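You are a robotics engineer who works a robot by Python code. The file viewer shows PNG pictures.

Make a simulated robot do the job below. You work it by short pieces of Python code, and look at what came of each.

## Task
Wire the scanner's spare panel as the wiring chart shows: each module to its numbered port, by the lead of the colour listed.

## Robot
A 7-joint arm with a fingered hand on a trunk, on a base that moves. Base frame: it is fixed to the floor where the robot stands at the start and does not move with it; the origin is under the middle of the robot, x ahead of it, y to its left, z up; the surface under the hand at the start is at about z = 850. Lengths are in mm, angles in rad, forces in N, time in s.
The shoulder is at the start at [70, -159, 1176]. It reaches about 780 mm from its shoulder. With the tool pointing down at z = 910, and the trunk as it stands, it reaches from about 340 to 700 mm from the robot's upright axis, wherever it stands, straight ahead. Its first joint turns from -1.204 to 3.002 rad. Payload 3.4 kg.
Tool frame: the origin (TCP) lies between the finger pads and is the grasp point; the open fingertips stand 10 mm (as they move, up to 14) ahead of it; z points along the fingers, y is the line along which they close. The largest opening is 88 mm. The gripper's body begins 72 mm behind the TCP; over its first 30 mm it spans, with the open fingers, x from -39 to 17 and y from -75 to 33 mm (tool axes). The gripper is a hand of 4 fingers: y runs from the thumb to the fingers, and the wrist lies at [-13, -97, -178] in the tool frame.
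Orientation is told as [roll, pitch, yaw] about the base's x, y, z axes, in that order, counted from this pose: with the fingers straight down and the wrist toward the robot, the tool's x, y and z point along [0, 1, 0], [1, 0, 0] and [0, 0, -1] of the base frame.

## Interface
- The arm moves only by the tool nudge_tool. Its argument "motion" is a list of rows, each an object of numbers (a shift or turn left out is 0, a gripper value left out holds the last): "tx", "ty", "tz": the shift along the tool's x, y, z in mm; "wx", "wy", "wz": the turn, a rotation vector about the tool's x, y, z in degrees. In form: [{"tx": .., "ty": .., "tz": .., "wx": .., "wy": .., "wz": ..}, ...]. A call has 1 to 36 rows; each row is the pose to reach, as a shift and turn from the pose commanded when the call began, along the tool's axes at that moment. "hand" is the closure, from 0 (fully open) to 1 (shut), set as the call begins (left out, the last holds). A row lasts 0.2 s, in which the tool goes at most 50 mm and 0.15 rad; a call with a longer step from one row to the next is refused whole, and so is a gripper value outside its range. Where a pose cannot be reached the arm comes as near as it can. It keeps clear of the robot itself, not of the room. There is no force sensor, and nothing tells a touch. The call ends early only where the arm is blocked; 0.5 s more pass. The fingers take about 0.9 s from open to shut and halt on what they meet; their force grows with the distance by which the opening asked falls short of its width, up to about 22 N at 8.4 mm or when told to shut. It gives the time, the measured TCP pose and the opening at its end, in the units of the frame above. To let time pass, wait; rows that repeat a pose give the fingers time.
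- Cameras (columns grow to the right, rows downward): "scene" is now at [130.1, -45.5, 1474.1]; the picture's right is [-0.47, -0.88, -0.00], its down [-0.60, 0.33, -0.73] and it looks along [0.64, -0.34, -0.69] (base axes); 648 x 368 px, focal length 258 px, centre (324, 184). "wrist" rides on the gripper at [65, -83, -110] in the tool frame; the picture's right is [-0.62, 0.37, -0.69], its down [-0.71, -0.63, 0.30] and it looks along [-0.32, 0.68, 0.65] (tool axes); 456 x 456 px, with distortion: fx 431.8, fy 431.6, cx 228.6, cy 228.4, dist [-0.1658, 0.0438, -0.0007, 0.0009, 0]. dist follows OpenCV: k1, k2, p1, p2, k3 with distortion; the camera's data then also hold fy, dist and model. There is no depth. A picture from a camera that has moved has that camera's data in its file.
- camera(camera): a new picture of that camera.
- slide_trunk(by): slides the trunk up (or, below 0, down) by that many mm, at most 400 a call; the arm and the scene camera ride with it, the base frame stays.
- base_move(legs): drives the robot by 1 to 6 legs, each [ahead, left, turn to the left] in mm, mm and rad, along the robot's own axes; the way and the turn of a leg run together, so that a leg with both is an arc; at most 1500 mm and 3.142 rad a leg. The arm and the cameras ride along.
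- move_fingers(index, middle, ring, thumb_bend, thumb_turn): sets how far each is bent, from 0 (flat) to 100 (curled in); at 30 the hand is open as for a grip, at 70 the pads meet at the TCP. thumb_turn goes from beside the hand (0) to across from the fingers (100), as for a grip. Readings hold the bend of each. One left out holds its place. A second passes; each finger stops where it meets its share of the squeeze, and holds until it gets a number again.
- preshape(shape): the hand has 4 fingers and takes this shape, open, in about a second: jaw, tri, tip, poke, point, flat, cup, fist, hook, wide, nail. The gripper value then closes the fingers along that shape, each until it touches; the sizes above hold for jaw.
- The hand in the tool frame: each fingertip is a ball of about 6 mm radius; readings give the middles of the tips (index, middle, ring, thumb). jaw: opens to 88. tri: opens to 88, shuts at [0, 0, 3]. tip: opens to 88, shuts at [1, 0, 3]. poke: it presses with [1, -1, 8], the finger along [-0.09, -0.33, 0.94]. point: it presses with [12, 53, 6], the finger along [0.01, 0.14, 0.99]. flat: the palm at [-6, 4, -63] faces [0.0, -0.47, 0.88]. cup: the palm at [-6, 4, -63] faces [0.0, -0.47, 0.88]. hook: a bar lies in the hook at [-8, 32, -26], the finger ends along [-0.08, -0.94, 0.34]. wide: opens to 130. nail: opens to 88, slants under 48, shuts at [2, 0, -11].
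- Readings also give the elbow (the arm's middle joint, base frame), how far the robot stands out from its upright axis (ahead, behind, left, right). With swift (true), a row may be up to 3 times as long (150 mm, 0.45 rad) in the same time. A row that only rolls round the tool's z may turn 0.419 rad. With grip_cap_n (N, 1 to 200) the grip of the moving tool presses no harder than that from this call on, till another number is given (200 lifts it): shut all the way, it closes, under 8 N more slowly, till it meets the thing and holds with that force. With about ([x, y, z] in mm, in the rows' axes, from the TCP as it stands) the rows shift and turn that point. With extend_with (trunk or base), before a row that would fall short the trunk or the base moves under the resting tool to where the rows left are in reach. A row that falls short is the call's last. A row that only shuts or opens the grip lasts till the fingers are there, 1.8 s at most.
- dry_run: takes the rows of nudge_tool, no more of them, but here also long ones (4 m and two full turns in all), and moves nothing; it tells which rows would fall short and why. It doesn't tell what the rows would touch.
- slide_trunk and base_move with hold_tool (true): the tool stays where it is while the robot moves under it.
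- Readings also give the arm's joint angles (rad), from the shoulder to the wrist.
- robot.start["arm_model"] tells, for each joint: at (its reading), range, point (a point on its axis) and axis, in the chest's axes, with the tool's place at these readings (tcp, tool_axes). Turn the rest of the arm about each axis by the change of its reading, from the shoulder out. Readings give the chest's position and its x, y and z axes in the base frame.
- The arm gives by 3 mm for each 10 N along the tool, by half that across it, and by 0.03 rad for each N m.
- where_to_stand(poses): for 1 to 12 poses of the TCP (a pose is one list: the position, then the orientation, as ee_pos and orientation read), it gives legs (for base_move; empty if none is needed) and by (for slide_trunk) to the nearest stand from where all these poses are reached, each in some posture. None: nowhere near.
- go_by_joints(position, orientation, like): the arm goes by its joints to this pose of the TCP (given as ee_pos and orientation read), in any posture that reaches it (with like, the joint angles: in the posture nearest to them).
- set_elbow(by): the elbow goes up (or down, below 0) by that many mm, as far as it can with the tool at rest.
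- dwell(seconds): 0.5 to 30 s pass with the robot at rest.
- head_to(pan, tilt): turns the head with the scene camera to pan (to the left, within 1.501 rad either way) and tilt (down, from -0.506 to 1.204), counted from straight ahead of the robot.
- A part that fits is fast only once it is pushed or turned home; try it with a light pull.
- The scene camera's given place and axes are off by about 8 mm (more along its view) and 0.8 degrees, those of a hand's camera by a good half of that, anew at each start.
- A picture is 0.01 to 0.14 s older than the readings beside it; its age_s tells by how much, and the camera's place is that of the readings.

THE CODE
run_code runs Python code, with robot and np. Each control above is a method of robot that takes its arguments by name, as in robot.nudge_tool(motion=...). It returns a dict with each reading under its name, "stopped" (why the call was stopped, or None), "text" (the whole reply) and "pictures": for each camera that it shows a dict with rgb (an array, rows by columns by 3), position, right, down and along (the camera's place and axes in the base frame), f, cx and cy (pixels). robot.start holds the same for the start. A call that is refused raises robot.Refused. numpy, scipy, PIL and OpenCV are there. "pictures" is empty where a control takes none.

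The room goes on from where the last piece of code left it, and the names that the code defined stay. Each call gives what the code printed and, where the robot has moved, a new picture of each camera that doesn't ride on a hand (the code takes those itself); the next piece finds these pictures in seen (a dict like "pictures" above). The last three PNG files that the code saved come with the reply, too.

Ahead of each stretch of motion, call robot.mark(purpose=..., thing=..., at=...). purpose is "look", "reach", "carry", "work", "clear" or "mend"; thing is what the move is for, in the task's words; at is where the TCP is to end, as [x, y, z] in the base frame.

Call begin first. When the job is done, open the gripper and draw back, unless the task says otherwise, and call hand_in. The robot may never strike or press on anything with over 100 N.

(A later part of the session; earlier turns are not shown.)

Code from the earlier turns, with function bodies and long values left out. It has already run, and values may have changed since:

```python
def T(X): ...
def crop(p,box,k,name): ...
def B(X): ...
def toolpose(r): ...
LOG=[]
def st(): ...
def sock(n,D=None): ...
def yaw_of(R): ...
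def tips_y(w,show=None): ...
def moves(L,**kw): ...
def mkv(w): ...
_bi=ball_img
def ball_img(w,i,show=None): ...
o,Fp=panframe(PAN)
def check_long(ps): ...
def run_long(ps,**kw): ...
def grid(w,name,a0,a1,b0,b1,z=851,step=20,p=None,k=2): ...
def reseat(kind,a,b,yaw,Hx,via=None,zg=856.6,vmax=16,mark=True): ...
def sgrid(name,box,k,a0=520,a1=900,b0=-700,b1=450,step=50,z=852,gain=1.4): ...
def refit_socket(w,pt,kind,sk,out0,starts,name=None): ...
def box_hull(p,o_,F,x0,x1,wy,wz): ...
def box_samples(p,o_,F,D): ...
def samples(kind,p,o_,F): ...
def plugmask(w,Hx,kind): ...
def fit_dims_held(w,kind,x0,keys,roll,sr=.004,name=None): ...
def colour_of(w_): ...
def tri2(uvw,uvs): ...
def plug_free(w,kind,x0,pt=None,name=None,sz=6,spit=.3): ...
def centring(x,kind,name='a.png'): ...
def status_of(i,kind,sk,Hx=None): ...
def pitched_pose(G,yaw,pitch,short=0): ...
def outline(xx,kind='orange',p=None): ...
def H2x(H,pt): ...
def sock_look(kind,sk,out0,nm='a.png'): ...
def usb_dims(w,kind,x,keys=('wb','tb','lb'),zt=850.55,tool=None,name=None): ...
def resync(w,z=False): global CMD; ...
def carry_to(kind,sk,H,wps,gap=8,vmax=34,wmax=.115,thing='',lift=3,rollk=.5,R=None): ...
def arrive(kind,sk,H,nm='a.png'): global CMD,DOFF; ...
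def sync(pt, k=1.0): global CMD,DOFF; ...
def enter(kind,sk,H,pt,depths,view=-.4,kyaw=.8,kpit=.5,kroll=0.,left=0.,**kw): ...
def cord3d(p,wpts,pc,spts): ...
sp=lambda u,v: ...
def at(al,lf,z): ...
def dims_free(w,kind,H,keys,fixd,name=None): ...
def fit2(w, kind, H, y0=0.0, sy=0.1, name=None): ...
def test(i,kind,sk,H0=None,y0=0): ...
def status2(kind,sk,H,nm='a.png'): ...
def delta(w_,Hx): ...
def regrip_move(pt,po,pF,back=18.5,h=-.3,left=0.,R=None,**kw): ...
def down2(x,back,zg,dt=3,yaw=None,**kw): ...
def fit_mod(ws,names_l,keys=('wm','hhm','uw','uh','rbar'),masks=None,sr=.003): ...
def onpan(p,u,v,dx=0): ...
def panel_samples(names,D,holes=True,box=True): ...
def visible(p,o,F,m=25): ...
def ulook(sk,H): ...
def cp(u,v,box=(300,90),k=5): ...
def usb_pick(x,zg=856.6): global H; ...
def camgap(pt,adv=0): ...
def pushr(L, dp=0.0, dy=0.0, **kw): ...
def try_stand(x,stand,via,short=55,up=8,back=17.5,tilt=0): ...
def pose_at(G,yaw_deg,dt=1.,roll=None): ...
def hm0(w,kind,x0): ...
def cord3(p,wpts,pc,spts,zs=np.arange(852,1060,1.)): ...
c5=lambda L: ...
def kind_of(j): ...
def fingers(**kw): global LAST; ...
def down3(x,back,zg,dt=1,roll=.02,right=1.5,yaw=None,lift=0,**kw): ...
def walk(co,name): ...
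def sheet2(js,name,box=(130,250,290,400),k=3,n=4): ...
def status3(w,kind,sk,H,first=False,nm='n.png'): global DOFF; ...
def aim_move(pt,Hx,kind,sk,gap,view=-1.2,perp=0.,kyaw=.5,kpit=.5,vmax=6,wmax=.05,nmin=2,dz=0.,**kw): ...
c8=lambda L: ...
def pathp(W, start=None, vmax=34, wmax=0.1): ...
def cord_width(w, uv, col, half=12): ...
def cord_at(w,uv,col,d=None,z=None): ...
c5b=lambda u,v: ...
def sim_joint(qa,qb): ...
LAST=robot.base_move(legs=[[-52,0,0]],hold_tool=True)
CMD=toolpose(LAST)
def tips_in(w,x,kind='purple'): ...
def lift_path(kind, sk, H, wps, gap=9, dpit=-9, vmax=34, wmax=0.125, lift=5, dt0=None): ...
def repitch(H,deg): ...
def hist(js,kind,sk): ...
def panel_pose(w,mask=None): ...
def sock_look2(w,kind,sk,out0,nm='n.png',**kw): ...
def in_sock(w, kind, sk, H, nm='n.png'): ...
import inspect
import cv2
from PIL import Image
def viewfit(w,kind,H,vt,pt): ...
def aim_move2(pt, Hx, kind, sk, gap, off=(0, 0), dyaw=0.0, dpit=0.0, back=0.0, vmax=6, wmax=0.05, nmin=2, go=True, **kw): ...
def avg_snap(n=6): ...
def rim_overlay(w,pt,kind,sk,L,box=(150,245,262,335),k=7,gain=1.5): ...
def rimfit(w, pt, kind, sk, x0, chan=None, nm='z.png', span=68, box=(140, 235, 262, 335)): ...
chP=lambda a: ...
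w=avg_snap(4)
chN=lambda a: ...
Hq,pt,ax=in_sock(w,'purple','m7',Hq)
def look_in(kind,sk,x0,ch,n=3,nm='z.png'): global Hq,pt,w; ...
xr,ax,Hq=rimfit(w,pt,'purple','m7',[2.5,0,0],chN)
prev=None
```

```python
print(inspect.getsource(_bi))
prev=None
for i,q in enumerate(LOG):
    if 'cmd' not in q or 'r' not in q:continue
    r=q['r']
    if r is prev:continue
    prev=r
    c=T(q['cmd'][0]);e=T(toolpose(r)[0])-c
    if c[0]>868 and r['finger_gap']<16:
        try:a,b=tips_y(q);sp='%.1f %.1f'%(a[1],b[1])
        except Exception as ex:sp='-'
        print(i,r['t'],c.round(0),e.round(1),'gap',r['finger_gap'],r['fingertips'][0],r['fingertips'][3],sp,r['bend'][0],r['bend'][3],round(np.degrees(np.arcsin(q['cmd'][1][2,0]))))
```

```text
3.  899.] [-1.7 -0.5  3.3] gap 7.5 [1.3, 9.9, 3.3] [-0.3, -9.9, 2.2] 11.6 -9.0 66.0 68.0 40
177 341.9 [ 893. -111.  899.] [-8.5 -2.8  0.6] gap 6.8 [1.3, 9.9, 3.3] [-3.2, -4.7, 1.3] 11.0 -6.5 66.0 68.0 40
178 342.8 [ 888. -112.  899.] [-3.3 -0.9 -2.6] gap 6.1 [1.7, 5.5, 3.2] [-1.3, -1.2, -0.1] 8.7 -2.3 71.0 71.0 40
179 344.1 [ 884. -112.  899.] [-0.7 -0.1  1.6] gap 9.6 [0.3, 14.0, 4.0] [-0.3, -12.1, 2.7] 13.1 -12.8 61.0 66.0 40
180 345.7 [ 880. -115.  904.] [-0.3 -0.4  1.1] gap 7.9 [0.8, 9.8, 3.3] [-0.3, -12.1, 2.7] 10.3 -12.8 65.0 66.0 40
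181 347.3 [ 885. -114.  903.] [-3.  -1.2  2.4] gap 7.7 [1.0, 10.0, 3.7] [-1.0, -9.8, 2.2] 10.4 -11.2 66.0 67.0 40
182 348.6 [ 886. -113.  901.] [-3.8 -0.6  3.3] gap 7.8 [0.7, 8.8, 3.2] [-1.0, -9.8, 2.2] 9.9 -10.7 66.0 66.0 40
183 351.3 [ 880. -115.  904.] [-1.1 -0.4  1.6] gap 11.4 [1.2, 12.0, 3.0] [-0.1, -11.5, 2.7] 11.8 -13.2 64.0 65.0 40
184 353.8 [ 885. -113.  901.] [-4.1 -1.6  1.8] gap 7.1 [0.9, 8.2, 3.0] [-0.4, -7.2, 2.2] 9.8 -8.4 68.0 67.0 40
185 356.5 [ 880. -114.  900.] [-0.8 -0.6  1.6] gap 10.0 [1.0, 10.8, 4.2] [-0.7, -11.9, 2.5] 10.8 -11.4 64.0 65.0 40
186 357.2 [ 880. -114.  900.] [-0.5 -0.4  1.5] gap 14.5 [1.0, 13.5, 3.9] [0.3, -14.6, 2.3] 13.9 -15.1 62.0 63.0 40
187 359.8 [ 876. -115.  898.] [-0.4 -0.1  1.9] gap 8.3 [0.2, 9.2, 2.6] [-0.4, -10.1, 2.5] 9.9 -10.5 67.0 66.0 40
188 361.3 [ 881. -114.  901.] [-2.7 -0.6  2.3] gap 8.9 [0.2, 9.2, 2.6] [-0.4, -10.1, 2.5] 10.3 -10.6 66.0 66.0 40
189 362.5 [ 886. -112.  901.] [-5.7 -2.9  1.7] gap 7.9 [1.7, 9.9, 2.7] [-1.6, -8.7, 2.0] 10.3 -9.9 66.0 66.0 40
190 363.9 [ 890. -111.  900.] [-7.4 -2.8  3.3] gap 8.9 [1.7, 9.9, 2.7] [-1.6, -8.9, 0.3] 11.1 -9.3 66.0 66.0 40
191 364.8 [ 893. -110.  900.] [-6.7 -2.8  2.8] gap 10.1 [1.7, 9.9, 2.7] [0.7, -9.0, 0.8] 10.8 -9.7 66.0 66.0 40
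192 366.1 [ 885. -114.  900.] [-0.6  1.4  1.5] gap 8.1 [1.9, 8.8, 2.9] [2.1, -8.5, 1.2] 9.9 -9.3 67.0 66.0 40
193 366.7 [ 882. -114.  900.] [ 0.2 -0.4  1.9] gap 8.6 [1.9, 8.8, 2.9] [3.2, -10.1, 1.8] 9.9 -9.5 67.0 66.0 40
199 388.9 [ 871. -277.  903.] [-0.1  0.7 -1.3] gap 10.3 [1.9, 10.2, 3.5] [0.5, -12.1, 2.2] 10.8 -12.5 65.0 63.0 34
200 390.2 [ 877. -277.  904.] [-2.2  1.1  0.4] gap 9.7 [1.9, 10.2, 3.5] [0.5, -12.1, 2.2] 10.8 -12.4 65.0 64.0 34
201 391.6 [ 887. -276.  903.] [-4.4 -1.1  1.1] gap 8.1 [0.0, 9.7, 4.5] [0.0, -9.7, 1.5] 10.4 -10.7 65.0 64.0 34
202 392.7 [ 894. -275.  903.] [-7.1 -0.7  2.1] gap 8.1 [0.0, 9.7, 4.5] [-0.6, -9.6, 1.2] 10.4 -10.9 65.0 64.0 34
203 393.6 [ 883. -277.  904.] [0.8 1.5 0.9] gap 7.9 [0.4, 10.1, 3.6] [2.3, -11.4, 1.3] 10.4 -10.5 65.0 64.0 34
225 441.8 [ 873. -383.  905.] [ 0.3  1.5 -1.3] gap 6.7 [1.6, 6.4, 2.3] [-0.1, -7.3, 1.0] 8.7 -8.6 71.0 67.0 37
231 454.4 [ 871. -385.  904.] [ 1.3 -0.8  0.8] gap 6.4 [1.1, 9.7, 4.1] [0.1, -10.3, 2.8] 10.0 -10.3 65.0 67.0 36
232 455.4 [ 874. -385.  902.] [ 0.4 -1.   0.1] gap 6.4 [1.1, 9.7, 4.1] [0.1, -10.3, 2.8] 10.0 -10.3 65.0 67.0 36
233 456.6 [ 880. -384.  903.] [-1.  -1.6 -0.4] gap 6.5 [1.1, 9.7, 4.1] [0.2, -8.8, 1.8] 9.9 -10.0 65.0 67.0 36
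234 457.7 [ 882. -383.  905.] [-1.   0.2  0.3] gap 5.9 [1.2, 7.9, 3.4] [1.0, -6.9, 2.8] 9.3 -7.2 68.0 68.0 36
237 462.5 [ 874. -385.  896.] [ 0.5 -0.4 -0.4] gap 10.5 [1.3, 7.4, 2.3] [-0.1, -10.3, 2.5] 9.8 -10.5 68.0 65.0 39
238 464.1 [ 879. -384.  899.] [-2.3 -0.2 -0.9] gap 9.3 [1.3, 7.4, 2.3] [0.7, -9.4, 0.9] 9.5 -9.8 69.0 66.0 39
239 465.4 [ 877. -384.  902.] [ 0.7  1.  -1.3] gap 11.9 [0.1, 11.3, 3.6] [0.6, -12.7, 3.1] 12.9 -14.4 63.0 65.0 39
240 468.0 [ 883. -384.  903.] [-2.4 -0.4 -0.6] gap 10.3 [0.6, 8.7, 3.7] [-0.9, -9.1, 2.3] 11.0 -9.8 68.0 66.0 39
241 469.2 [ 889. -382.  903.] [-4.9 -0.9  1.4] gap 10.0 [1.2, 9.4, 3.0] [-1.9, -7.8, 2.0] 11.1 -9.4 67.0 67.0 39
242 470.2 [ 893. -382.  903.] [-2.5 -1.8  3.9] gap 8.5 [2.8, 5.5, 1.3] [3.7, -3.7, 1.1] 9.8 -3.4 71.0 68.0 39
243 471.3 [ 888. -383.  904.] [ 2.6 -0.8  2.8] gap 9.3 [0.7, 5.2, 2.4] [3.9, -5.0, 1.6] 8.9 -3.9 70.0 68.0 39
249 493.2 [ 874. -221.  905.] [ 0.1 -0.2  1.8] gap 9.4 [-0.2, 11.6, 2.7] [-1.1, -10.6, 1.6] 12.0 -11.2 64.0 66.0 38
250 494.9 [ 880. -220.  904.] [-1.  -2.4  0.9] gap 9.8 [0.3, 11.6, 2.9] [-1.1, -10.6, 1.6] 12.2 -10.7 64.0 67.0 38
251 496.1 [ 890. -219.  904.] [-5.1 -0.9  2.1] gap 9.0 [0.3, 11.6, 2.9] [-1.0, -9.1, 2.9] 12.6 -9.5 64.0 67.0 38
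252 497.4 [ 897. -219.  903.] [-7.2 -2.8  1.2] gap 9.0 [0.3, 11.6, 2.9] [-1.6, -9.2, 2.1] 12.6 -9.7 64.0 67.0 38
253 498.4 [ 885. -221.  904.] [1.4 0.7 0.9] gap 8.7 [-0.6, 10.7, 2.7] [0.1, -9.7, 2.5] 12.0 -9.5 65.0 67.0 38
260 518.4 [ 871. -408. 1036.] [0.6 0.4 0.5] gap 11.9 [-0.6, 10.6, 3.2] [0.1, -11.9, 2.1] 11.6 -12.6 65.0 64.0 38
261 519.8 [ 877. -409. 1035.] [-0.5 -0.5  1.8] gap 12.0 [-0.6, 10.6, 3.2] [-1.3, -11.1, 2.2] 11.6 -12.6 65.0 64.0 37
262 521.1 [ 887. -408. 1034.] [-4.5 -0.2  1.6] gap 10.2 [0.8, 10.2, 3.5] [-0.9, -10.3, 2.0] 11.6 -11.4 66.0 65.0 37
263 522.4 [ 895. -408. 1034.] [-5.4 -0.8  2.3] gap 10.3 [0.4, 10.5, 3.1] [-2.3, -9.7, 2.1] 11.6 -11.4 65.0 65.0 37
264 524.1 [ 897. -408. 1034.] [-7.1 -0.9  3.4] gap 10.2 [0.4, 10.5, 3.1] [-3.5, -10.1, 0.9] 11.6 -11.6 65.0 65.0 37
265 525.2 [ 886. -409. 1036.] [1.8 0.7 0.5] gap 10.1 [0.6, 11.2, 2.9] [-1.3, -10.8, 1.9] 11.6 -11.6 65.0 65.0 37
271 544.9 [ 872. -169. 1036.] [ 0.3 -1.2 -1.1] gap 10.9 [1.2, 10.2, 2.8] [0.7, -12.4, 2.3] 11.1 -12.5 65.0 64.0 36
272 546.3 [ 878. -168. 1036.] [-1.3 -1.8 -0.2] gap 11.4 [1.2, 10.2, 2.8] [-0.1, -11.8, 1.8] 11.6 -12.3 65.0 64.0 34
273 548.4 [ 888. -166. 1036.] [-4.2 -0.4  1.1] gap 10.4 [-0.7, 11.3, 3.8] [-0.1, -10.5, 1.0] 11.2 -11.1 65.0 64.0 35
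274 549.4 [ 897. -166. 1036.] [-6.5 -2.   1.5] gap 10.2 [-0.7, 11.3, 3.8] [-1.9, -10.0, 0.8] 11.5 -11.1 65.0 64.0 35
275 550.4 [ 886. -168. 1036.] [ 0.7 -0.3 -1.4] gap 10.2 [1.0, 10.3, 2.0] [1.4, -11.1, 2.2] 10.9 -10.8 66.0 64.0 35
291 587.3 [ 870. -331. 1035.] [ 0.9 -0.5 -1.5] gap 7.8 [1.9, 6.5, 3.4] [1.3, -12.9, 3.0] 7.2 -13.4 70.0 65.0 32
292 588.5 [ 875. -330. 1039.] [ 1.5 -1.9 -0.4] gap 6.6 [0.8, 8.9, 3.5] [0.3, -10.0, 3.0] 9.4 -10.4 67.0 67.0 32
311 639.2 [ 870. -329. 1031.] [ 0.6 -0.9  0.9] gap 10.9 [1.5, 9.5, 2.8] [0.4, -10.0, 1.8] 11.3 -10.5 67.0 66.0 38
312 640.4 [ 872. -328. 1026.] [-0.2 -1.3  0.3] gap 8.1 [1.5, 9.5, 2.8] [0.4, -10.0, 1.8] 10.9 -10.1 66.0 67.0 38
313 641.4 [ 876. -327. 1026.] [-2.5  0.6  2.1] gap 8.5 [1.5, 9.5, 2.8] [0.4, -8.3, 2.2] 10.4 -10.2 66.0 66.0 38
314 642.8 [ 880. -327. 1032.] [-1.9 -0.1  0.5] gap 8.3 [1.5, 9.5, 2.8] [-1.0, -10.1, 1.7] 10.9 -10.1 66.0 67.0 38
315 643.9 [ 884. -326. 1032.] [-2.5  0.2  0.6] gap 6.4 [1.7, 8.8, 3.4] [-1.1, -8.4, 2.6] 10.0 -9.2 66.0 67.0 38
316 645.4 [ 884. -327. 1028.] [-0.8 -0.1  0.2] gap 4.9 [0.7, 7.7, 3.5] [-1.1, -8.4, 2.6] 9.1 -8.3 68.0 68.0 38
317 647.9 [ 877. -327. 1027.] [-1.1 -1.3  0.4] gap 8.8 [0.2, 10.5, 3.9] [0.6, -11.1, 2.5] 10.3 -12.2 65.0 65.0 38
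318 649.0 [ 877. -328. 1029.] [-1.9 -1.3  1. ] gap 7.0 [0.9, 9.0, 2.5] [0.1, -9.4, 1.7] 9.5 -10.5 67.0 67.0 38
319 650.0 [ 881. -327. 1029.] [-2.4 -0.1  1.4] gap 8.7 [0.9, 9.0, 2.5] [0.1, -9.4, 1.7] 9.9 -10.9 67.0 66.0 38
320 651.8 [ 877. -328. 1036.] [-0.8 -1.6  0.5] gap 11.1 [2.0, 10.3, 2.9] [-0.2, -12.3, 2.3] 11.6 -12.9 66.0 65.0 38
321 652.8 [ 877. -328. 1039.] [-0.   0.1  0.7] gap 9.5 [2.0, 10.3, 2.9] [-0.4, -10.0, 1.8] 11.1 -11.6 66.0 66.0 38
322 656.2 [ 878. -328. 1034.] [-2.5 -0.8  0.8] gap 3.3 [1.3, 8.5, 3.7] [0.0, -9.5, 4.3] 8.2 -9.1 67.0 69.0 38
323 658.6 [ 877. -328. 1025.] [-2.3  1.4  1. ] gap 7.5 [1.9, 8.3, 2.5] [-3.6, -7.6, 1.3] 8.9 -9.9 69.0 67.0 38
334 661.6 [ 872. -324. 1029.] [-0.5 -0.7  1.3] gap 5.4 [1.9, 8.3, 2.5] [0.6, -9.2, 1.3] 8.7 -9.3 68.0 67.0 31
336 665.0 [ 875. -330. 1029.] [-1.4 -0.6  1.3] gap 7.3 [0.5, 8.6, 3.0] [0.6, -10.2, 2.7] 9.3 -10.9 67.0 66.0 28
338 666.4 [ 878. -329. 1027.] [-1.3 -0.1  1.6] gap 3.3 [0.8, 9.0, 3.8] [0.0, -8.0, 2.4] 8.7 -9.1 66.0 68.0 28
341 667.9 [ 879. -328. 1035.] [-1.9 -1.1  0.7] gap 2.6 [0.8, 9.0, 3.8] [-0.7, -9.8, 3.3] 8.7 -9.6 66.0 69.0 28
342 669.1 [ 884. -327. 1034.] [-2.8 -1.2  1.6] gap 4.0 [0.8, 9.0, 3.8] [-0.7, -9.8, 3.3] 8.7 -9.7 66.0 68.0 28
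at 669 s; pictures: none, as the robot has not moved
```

```python
tiles=[]
for i in (189,240,319,336,341,342):
    q=LOG[i];t=cv2.resize(np.clip((q['rgb'][215:400,150:335]/255.)**.6*255*1.3,0,255).astype(np.uint8),None,fx=3.2,fy=3.2,interpolation=cv2.INTER_CUBIC).copy()
    for j in (0,3):
        c_=ball_img(q,j);cv2.circle(t,(int((c_[0]-150+.5)*3.2),int((c_[1]-215+.5)*3.2)),int([15.3,21.5][j//3]*3.2),(0,255,0),1)
    cv2.putText(t,'%d gap %.1f'%(i,q['r']['finger_gap']),(10,30),0,1,(255,0,0),2);tiles.append(t)
Image.fromarray(np.vstack([np.hstack(tiles[:3]),np.hstack(tiles[3:])])).save('z.png')
```

```text
at 669 s; pictures: z.png
```

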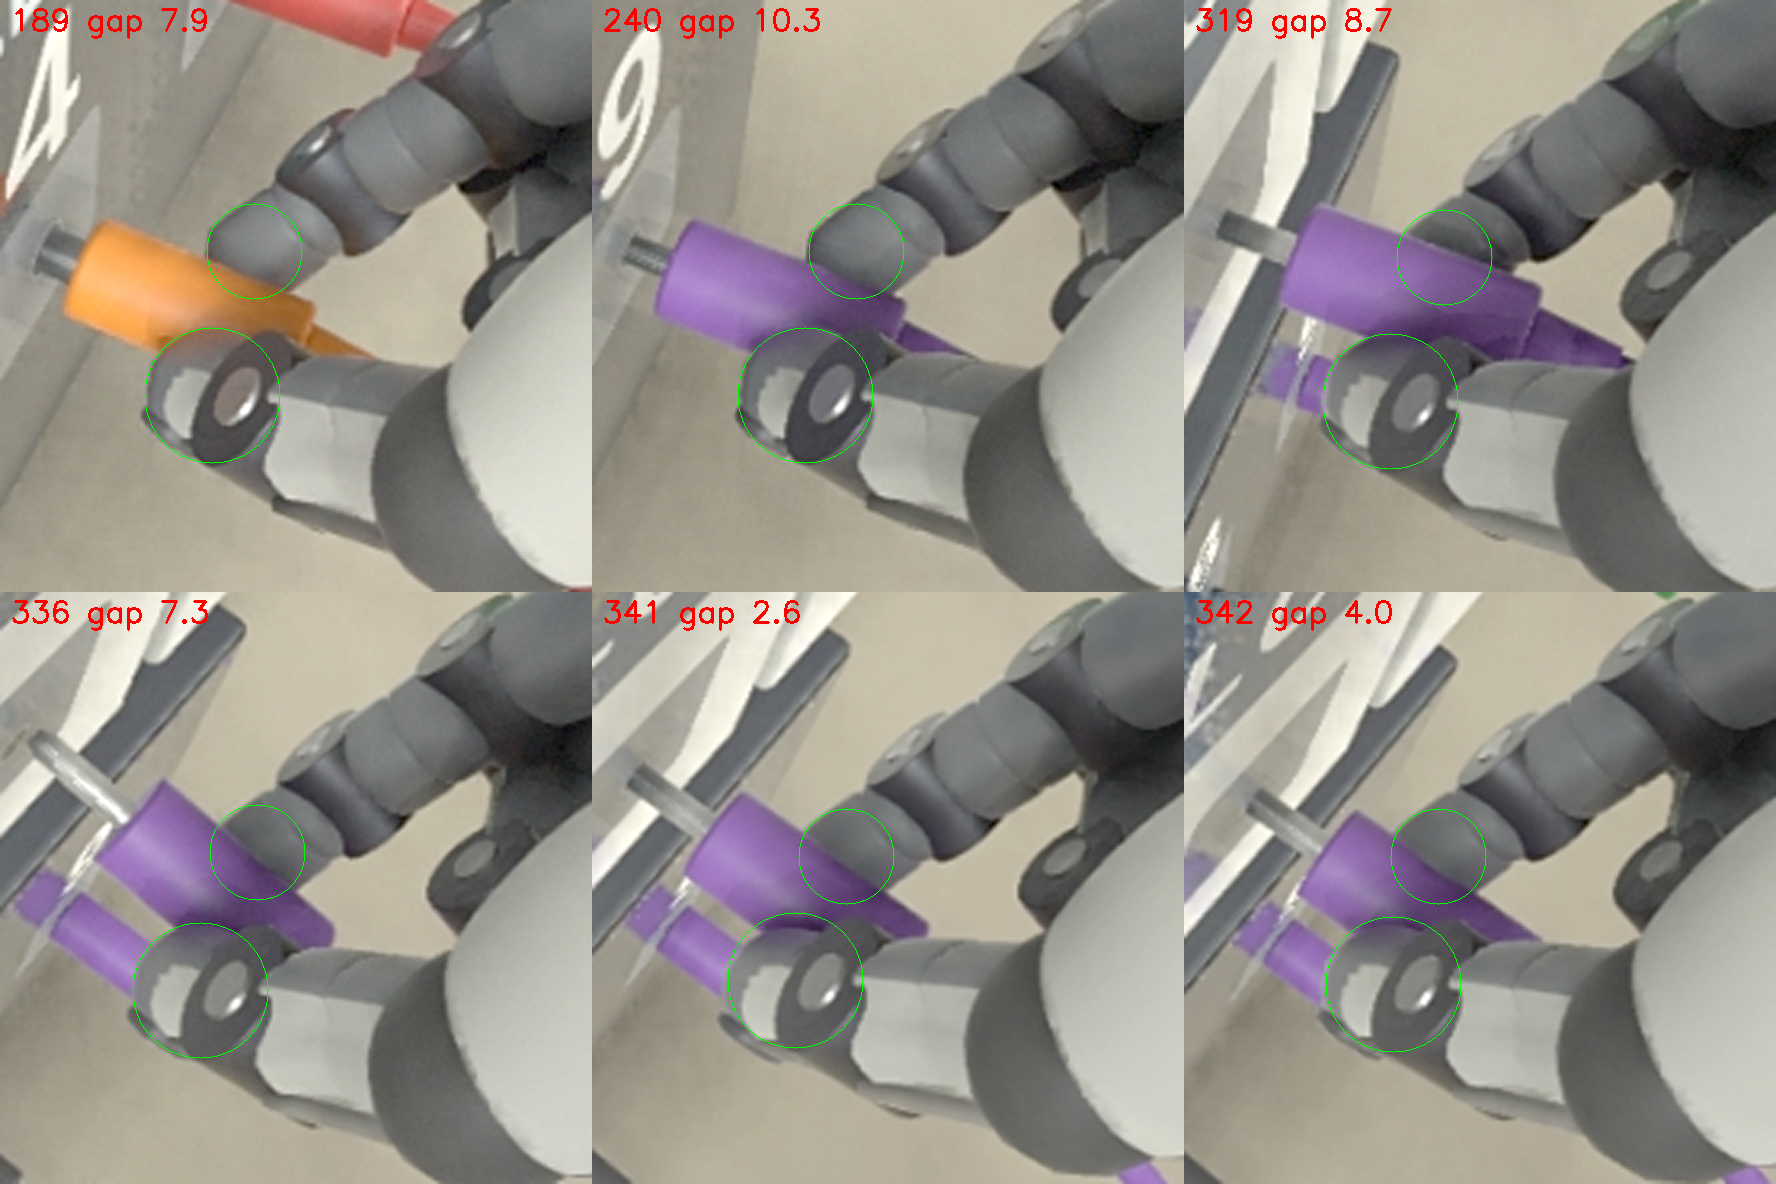

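```python
tiles=[]
idx=[i for i,q in enumerate(LOG) if 'r' in q and abs(q['r']['t']-605.4)<.1][:1]
for i in (idx[0],320,240,241,319,316,336,342):
    q=LOG[i];t=cv2.resize(np.clip((q['rgb'][280:385,180:275]/255.)**.55*255*1.4,0,255).astype(np.uint8),None,fx=5,fy=5,interpolation=cv2.INTER_CUBIC).copy()
    for g_ in range(0,500,50):
        t[g_:g_+1,::5]=(0,255,0);t[::5,g_:g_+1]=(0,255,0)
    cv2.putText(t,'%d gap %.1f'%(i,q['r']['finger_gap']),(10,30),0,1,(255,0,0),2);tiles.append(t)
Image.fromarray(np.vstack([np.hstack(tiles[:4]),np.hstack(tiles[4:])])).save('z.png')
```

```text
at 669 s; pictures: z.png
```

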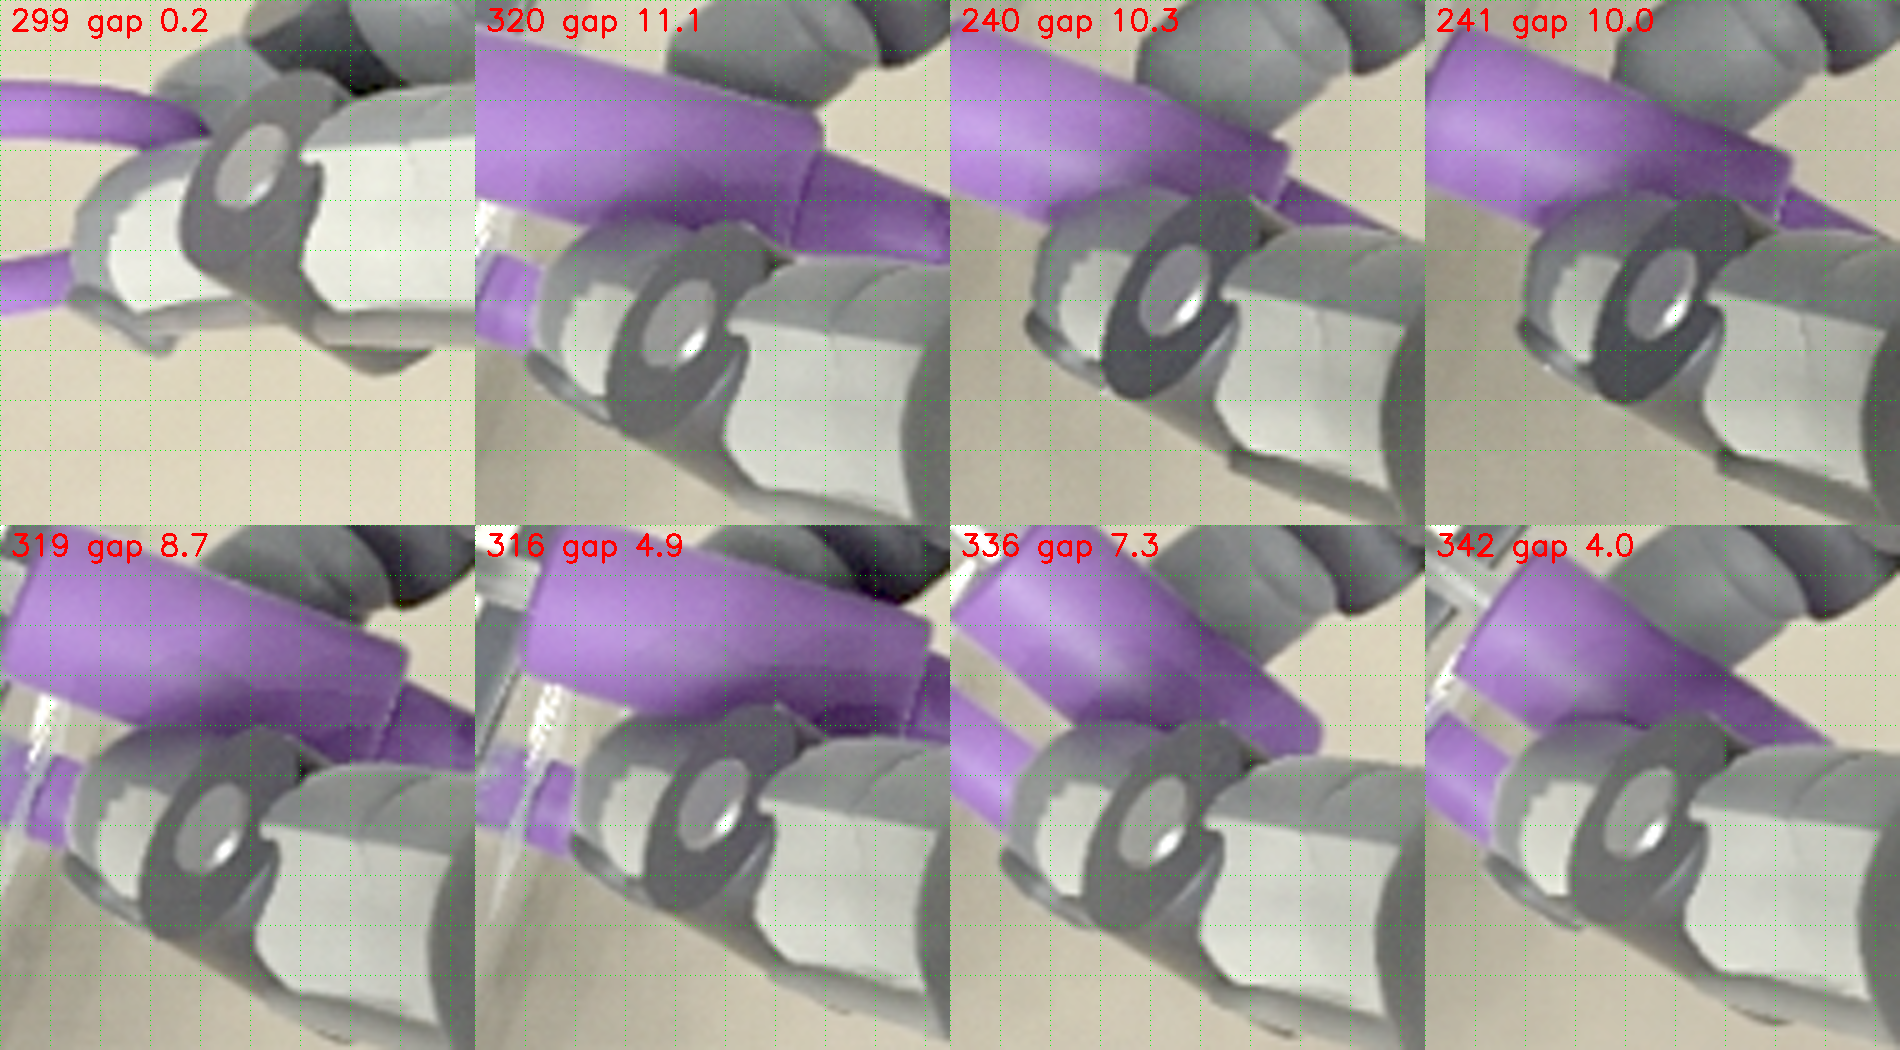

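```python
import io,contextlib
def rim_best(w,pt,kind,sk,ch,deps=(2,4,6,8,10,12),tilts=((0,0),(0,10))):
    best=None
    for d0 in deps:
        for t_ in tilts:
            s=io.StringIO()
            with contextlib.redirect_stdout(s):
                try:x,ax,Hh=rimfit(w,pt,kind,sk,[d0,*t_],ch,nm=None)
                except Exception as ex:continue
            txt=s.getvalue();tk=txt.split();n1,n2=int(tk[tk.index('n')+1]),int(tk[tk.index('n')+2]);rms=float(tk[tk.index('rms')+1])
            sc=n1+n2-30*rms
            if best is None or sc>best[0]:best=(sc,txt,x,ax,Hh)
    return best
for i in list(range(231,242))+list(range(312,323)):
    q=LOG[i]
    if 'ptool' not in q:print(i,'no ptool');continue
    sk='p9' if i<300 else 'm7';b_=rim_best(q,q['ptool'],'purple',sk,chN)
    print(i,T(q['cmd'][0]).round(1),'lag',(Fp.T@(q['ptool'][0]-q['cmd'][0])).round(1),'gap',q['r']['finger_gap'],b_[1].strip()[5:] if b_ else None)
```

```text
code457:11: RuntimeWarning: invalid value encountered in arccos
  da=np.arccos(rb/np.hypot(c[1],c[2]))
numpy/_core/fromnumeric.py:3860: RuntimeWarning: Mean of empty slice.
  return _methods._mean(a, axis=axis, dtype=dtype,
numpy/_core/_methods.py:144: RuntimeWarning: invalid value encountered in scalar divide
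  ret = ret.dtype.type(ret / rcount)
231 [ 871.2 -385.1  903.7] lag [ 0.5 -0.8  1. ] gap 6.4 depth 14.9 yaw 14.2 pitch 23.3 (view 27.3+-9.3) rb 6.06 n 6 20 rms 0.09 axis at pinch [-24.9  -6.9 -10.7] mid in plug [-28.9   6.4  13.3]
232 [ 874.  -384.9  902.2] lag [ 0.1 -0.8  0.4] gap 6.4 depth 1.0 yaw 1.4 pitch 4.5 (view 4.6+-0.8) rb 5.72 n 29 24 rms 0.15 axis at pinch [-29.1  -0.6  -2.4] mid in plug [-16.2  -1.1   1.9]
233 [ 880.2 -383.7  903.2] lag [-1.6 -0.9  1.2] gap 6.5 depth 3.4 yaw 1.3 pitch 5.7 (view 5.5+-0.7) rb 5.77 n 29 23 rms 0.14 axis at pinch [-24.7  -0.5  -2.5] mid in plug [-14.2  -0.1   3.9]
234 [ 881.5 -383.3  904.8] lag [-0.  -0.1  1. ] gap 5.9 depth 3.5 yaw -2.7 pitch 9.1 (view 6.3+-0.8) rb 5.69 n 29 10 rms 0.16 axis at pinch [-20.9   1.   -3.4] mid in plug [-10.7  -1.6   6.1]
235 [ 881.5 -383.3  904.8] lag [0.6 0.4 1.6] gap 18.2 depth 3.0 yaw -1.3 pitch 6.6 (view 5.0+-0.8) rb 5.70 n 29 28 rms 0.15 axis at pinch [-21.2   0.5  -2.5] mid in plug [-10.4   0.9   5.9]
236 [ 874.  -385.5  895.9] lag [ 0.6 -1.2 -1.7] gap 18.7 depth 3.5 yaw 0.3 pitch 9.5 (view 8.2+-0.8) rb 5.76 n 29 39 rms 0.23 axis at pinch [-30.1   0.2  -5.2] mid in plug [-19.9  -2.   -3.7]
237 [ 874.  -385.5  895.9] lag [ 0.8 -1.1 -1.1] gap 10.5 depth 3.1 yaw 2.7 pitch 5.1 (view 5.8+-0.7) rb 5.75 n 29 26 rms 0.19 axis at pinch [-29.6  -1.5  -2.6] mid in plug [-18.8  -0.8  -5.7]
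238 [ 879.2 -384.2  899.5] lag [-0.8 -0.5 -0.8] gap 9.3 depth 6.1 yaw -1.7 pitch -5.8 (view -5.9+-0.8) rb 5.76 n 29 23 rms 0.14 axis at pinch [-25.1   0.6   2.7] mid in plug [-17.3  -1.1  -7.1]
239 [ 877.  -384.5  902.4] lag [ 0.6 -0.2 -0.9] gap 11.9 depth 6.9 yaw -1.2 pitch 0.1 (view -0.5+-0.8) rb 5.75 n 29 27 rms 0.18 axis at pinch [-26.1   0.7  -0.2] mid in plug [-19.   -0.6  -1.4]
240 [ 883.  -383.7  903.3] lag [-3.2 -0.9 -0.4] gap 10.3 depth 7.7 yaw -1.3 pitch -1.8 (view -2.2+-0.8) rb 5.76 n 29 24 rms 0.18 axis at pinch [-24.4   0.5   0.8] mid in plug [-18.1  -1.7  -1. ]
241 [ 889.5 -382.3  902.9] lag [-5.9 -1.5  0.8] gap 10.0 depth 9.7 yaw -1.6 pitch -1.2 (view -1.8+-0.8) rb 5.76 n 29 24 rms 0.16 axis at pinch [-21.2   0.5   0.4] mid in plug [-16.9  -1.1   0.1]
312 [ 871.8 -328.3 1026.1] lag [-0.7 -0.   1.3] gap 8.1 depth 6.4 yaw 5.3 pitch 14.0 (view 14.7+-1.4) rb 5.88 n 15 27 rms 0.41 axis at pinch [-32.7  -3.5  -7.9] mid in plug [-26.3   2.5  -0.1]
313 [ 875.6 -327.1 1026. ] lag [-1.1  0.3  1.6] gap 8.5 depth 2.4 yaw -1.8 pitch 6.3 (view 4.4+-1.1) rb 5.74 n 29 22 rms 0.33 axis at pinch [-29.8   1.1  -3.4] mid in plug [-18.4  -0.2  -4.4]
314 [ 880.  -327.2 1031.6] lag [-1.9  0.3  1. ] gap 8.3 depth 5.4 yaw 3.2 pitch 4.2 (view 5.2+-1.0) rb 5.82 n 29 24 rms 0.28 axis at pinch [-26.1  -1.6  -1.8] mid in plug [-17.5   2.1  -0.9]
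315 [ 883.6 -326.4 1032.2] lag [-2.9 -0.3  0.6] gap 6.4 depth 3.8 yaw -4.1 pitch -10.5 (view -11.1+-1.1) rb 5.70 n 29 17 rms 0.34 axis at pinch [-22.4   1.5   4.2] mid in plug [-12.6  -0.9  -6.9]
316 [ 884.4 -326.8 1028.2] lag [-1.6 -0.8  1. ] gap 4.9 depth 4.1 yaw -2.5 pitch -8.1 (view -8.2+-1.0) rb 5.69 n 29 16 rms 0.21 axis at pinch [-20.1   0.8   2.9] mid in plug [-10.5  -1.1  -9.1]
317 [ 877.4 -326.8 1027.4] lag [-1.  -0.8  1.2] gap 8.8 depth 4.7 yaw 0.4 pitch 9.8 (view 8.6+-0.9) rb 5.79 n 29 24 rms 0.32 axis at pinch [-27.7  -0.   -4.9] mid in plug [-18.8   1.1  -1.8]
318 [ 877.4 -327.6 1028.6] lag [-1.2 -0.8  1. ] gap 7.0 depth 4.2 yaw 1.0 pitch 4.0 (view 4.0+-1.1) rb 5.77 n 29 23 rms 0.41 axis at pinch [-27.6  -0.5  -1.9] mid in plug [-17.8   0.3  -3.7]
319 [ 881.2 -327.1 1029. ] lag [-1.7  0.1  1.9] gap 8.7 depth 3.7 yaw -4.6 pitch -4.7 (view -6.5+-1.3) rb 5.72 n 29 19 rms 0.41 axis at pinch [-23.9   2.    1.9] mid in plug [-13.7  -0.8  -6.3]
320 [ 876.8 -328.1 1036.5] lag [-0.9 -0.1  1.2] gap 11.1 depth 2.6 yaw -4.2 pitch -15.1 (view -15.0+-1.1) rb 5.66 n 26 24 rms 0.42 axis at pinch [-26.8   2.    7.2] mid in plug [-16.4  -1.9  -5. ]
321 [ 876.8 -328.1 1039.3] lag [-0.9 -0.1  0.5] gap 9.5 depth 10.4 yaw -2.1 pitch -15.8 (view -14.5+-7.1) rb 5.68 n 3 26 rms 0.27 axis at pinch [-27.1   1.    7.6] mid in plug [-24.6  -1.2  -3.3]
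322 [ 877.9 -328.1 1034.4] lag [-1.7 -0.8  1.5] gap 3.3 depth 2.3 yaw -1.6 pitch 14.0 (view 11.1+-0.8) rb 5.65 n 29 25 rms 0.26 axis at pinch [-25.3   0.9  -6.5] mid in plug [-14.4  -1.7   7.3]
at 669 s; pictures: none, as the robot has not moved
```

```python
robot.mark(purpose='mend',thing='grip on purple plug',at=CMD[0].tolist())
moves([(-.4,0,-.5),(-.6,0,-.8)],hand=0.908)
xr=look_in('purple','m7',[3.2,0,0],chN)
print(LAST['bend'])
```

```text
t 670.2 cmd [ 883.3 -327.3 1033.6] ee-cmd [-2.  -0.9  1.9] [-0.003 -0.002  0.001] gap 6.8 tips [0.6, 11.5, 4.4] [0.8, -11.5, 3.6] q [ 2.04  0.01  0.49  0.91  1.84  1.1  -0.79]
lag [-1.8 -0.1  1.7] span 22.5 mid [-22.7   1.8  -0.3] (191, 0.07)
rim: depth 3.2 yaw -2.0 pitch 3.7 (view 2.1+-0.7) rb 5.65 n 29 21 rms 0.11 axis at pinch [-22.6   1.   -1.6] mid in plug [-11.9   0.8   1.3]
[64.0, 95.0, 97.0, 67.0, 100.0]
at 670 s; pictures: scene, z.png
```

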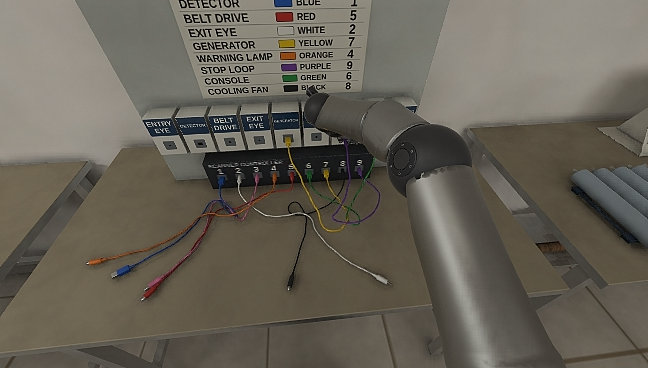

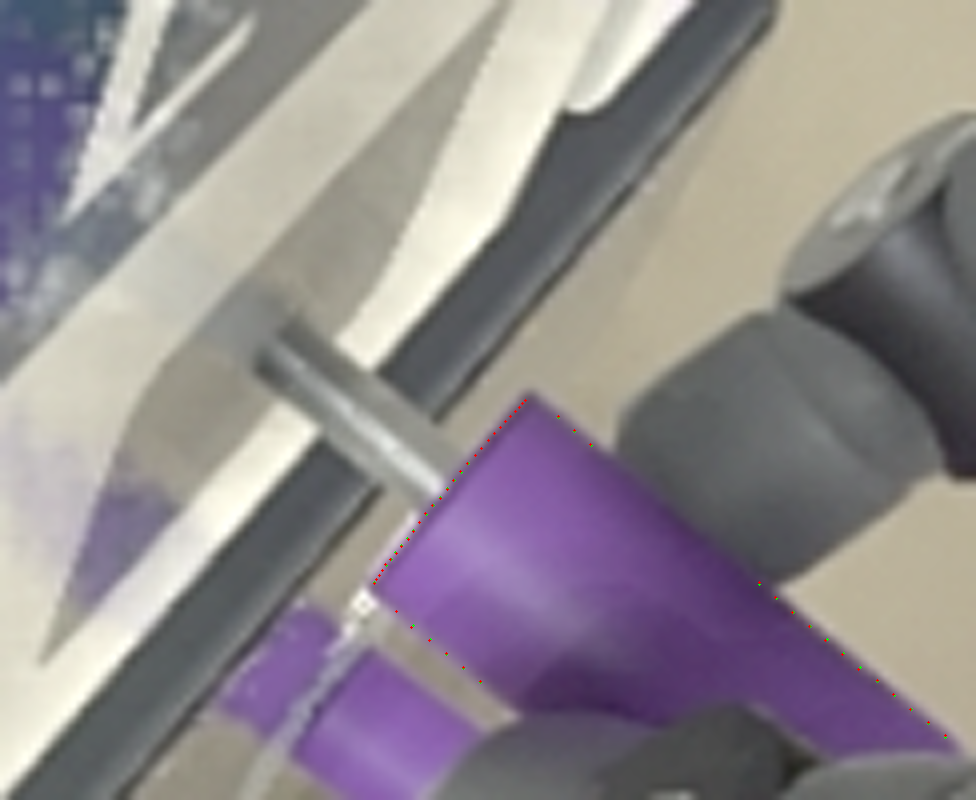

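```python
pushr([(0,-.3,-2.2),(-1,-.7,-4.4),(-2.6,-1.1,-6),(-4.2,-1.4,-7),(-5.2,-1.5,-7.5)],dp=8.5,dy=-6)
xr=look_in('purple','m7',[3.2,0,9],chN)
print(LAST['bend'],np.degrees(np.arcsin(CMD[1][2,0])), np.degrees(yaw_of(CMD[1])))
crop(w,(0,0,456,456),2,'w.png')
```

```text
t 671.8 cmd [ 878.1 -328.8 1026.1] ee-cmd [-0.6  0.1  0.2] [ 0.001 -0.002 -0.005] gap 11.7 tips [1.2, 8.7, 3.1] [-0.1, -9.5, 1.7] q [ 2.09 -0.04  0.38  1.05  1.79  1.03 -0.46]
lag [-1.6 -0.4  0.2] span 20.4 mid [-27.4  -1.6  -9.1] (172, 0.07)
rim: depth 3.7 yaw 5.5 pitch 11.0 (view 12.2+-0.8) rb 5.79 n 29 23 rms 0.39 axis at pinch [-28.   -2.6  -5.5] mid in plug [-18.3   1.   -3.6]
[67.0, 94.0, 96.0, 65.0, 100.0] 36.712469049580335 2.0553541847279897
at 672 s; pictures: scene, z.png, w.png
```

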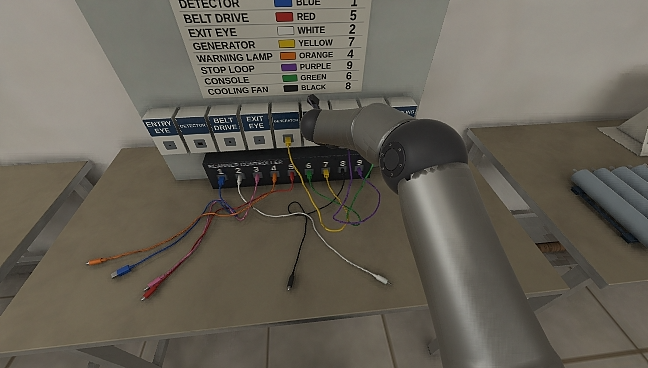

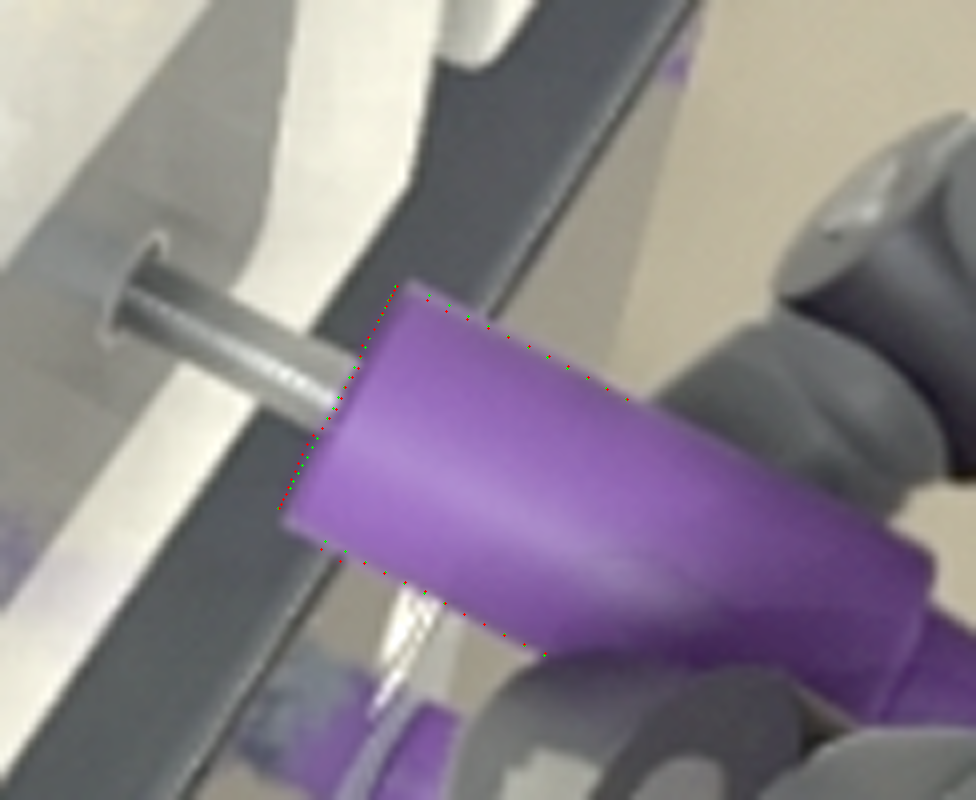

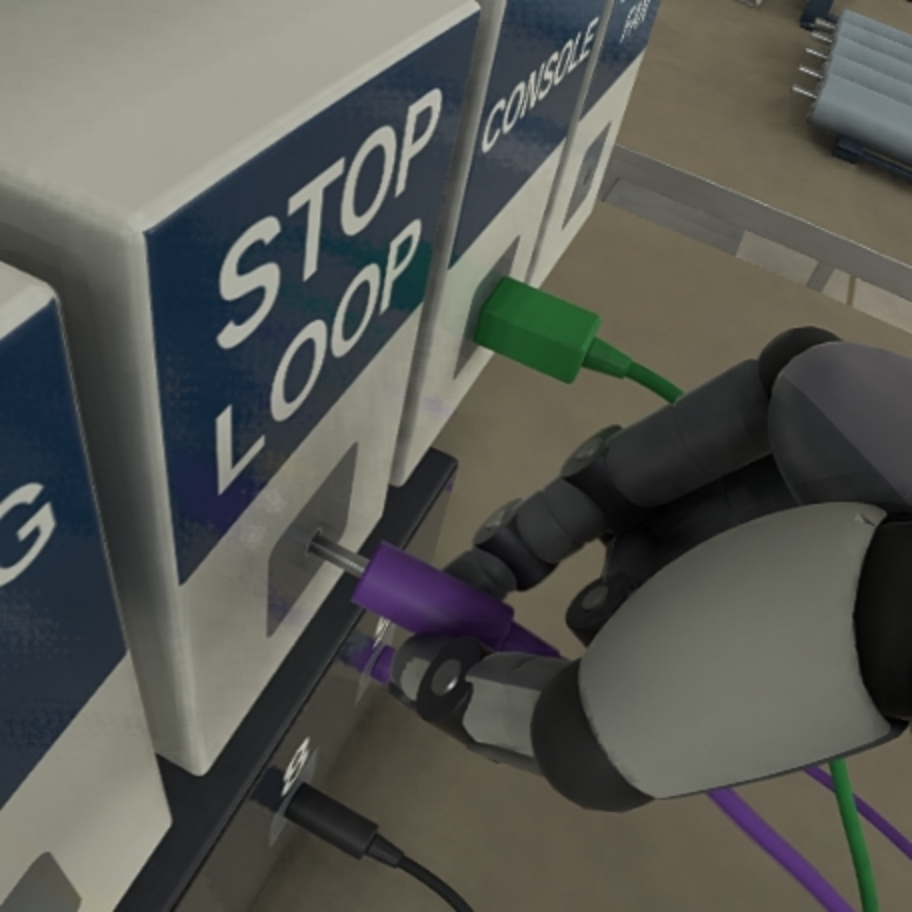

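```python
chM=lambda a:(a[...,2]*.6+a[...,0]*.4-a[...,1])/(a.sum(2)+150)*400
for ch in (chP,chM):xr,ax,H3=rimfit(w,pt,'purple','m7',[3.2,3,9],ch)
Hq,pt,ax=in_sock(w,'purple','m7',H3)
```

```text
rim: depth 2.9 yaw 1.8 pitch 5.6 (view 5.7+-0.8) rb 5.82 n 29 23 rms 0.17 axis at pinch [-28.   -0.9  -2.8] mid in plug [-17.   -0.7  -6.3]
rim: depth 3.4 yaw 4.0 pitch 8.7 (view 9.5+-0.8) rb 5.79 n 29 23 rms 0.36 axis at pinch [-28.1  -1.9  -4.3] mid in plug [-17.8   0.3  -4.8]
t 671.8 depth 3.1 tilt left,up [3.4 7.8] axis at pinch [-28.1  -1.7  -3.9] mid [-27.4  -1.5  -9. ] back 17.5 e -5.1 SUM -5.8 span 20.4 lag [-1.6 -0.4  0.2] med 0.24 (163, 0.07)
at 672 s; pictures: z.png, n.png
```

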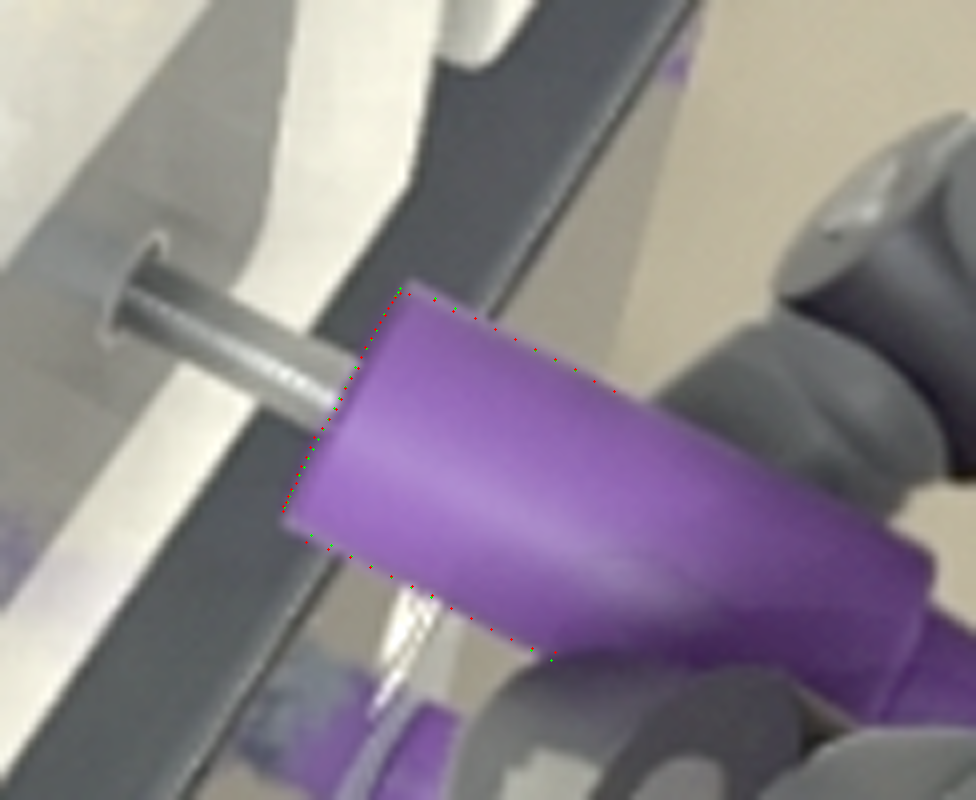

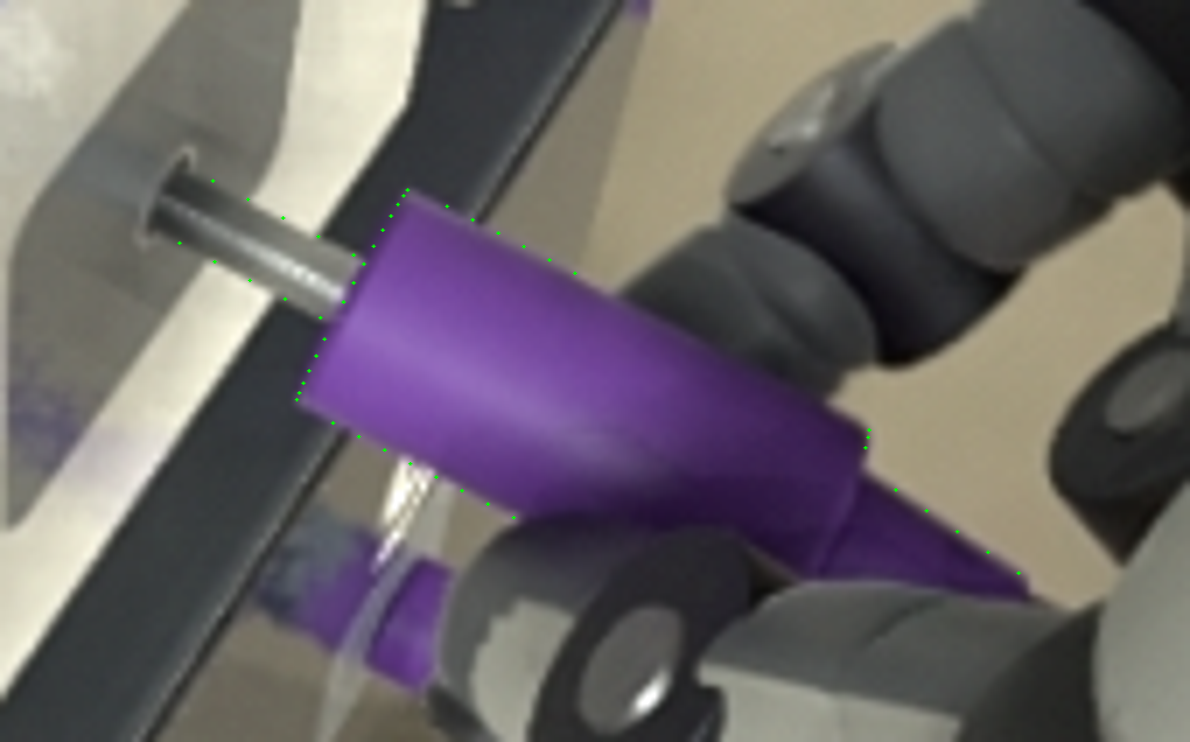

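```python
robot.mark(purpose='work',thing='purple plug into STOP LOOP',at=B(np.array([890.,-327,1029])).tolist())
moves([(.8,.6,1.5),(2.6,1.0,2.3),(4.5,1.3,2.6),(6.2,1.5,2.6)])
def look_in(kind,sk,x0,ch,n=3,nm='z.png',deps=(2,3.5,5,6.5,8,9.5,11,12.5)):
    global w,pt,Hq
    w=avg_snap(n);st();pt=panel_pose(w,plugmask(w,Hq,kind));a,b=tips_y(w)
    print('lag',(Fp.T@(pt[0]-CMD[0])).round(1),'span %.1f'%(a[1]-b[1]),'mid',(Fp.T@(pt[0]+pt[1]@(a+b)/2-o)-sock(sk)).round(1),w['pn'],LAST['bend'])
    b_=rim_best(w,pt,kind,sk,ch,deps=deps,tilts=(tuple(x0[1:]),))
    xr,ax,Hq=rimfit(w,pt,kind,sk,b_[2][:3],ch,nm=nm);return xr
xr=look_in('purple','m7',[6,0,0],chP)
```

```text
t 673.5 cmd [ 884.3 -327.3 1028.7] ee-cmd [-2.9  0.8  1.9] [ 0.004 -0.002 -0.004] gap 9.4 tips [1.2, 8.7, 3.1] [-0.5, -8.9, 2.4] q [ 2.07 -0.05  0.39  1.    1.8   1.05 -0.5 ]
lag [-2.4  0.3  1.6] span 20.2 mid [-22.2   0.7  -5. ] (161, 0.07) [67.0, 98.0, 100.0, 66.0, 100.0]
rim: depth 3.1 yaw -4.0 pitch -8.0 (view -8.9+-0.9) rb 5.79 n 29 16 rms 0.18 axis at pinch [-21.    1.5   2.9] mid in plug [-10.3  -0.9  -8. ]
at 674 s; pictures: scene, z.png
```

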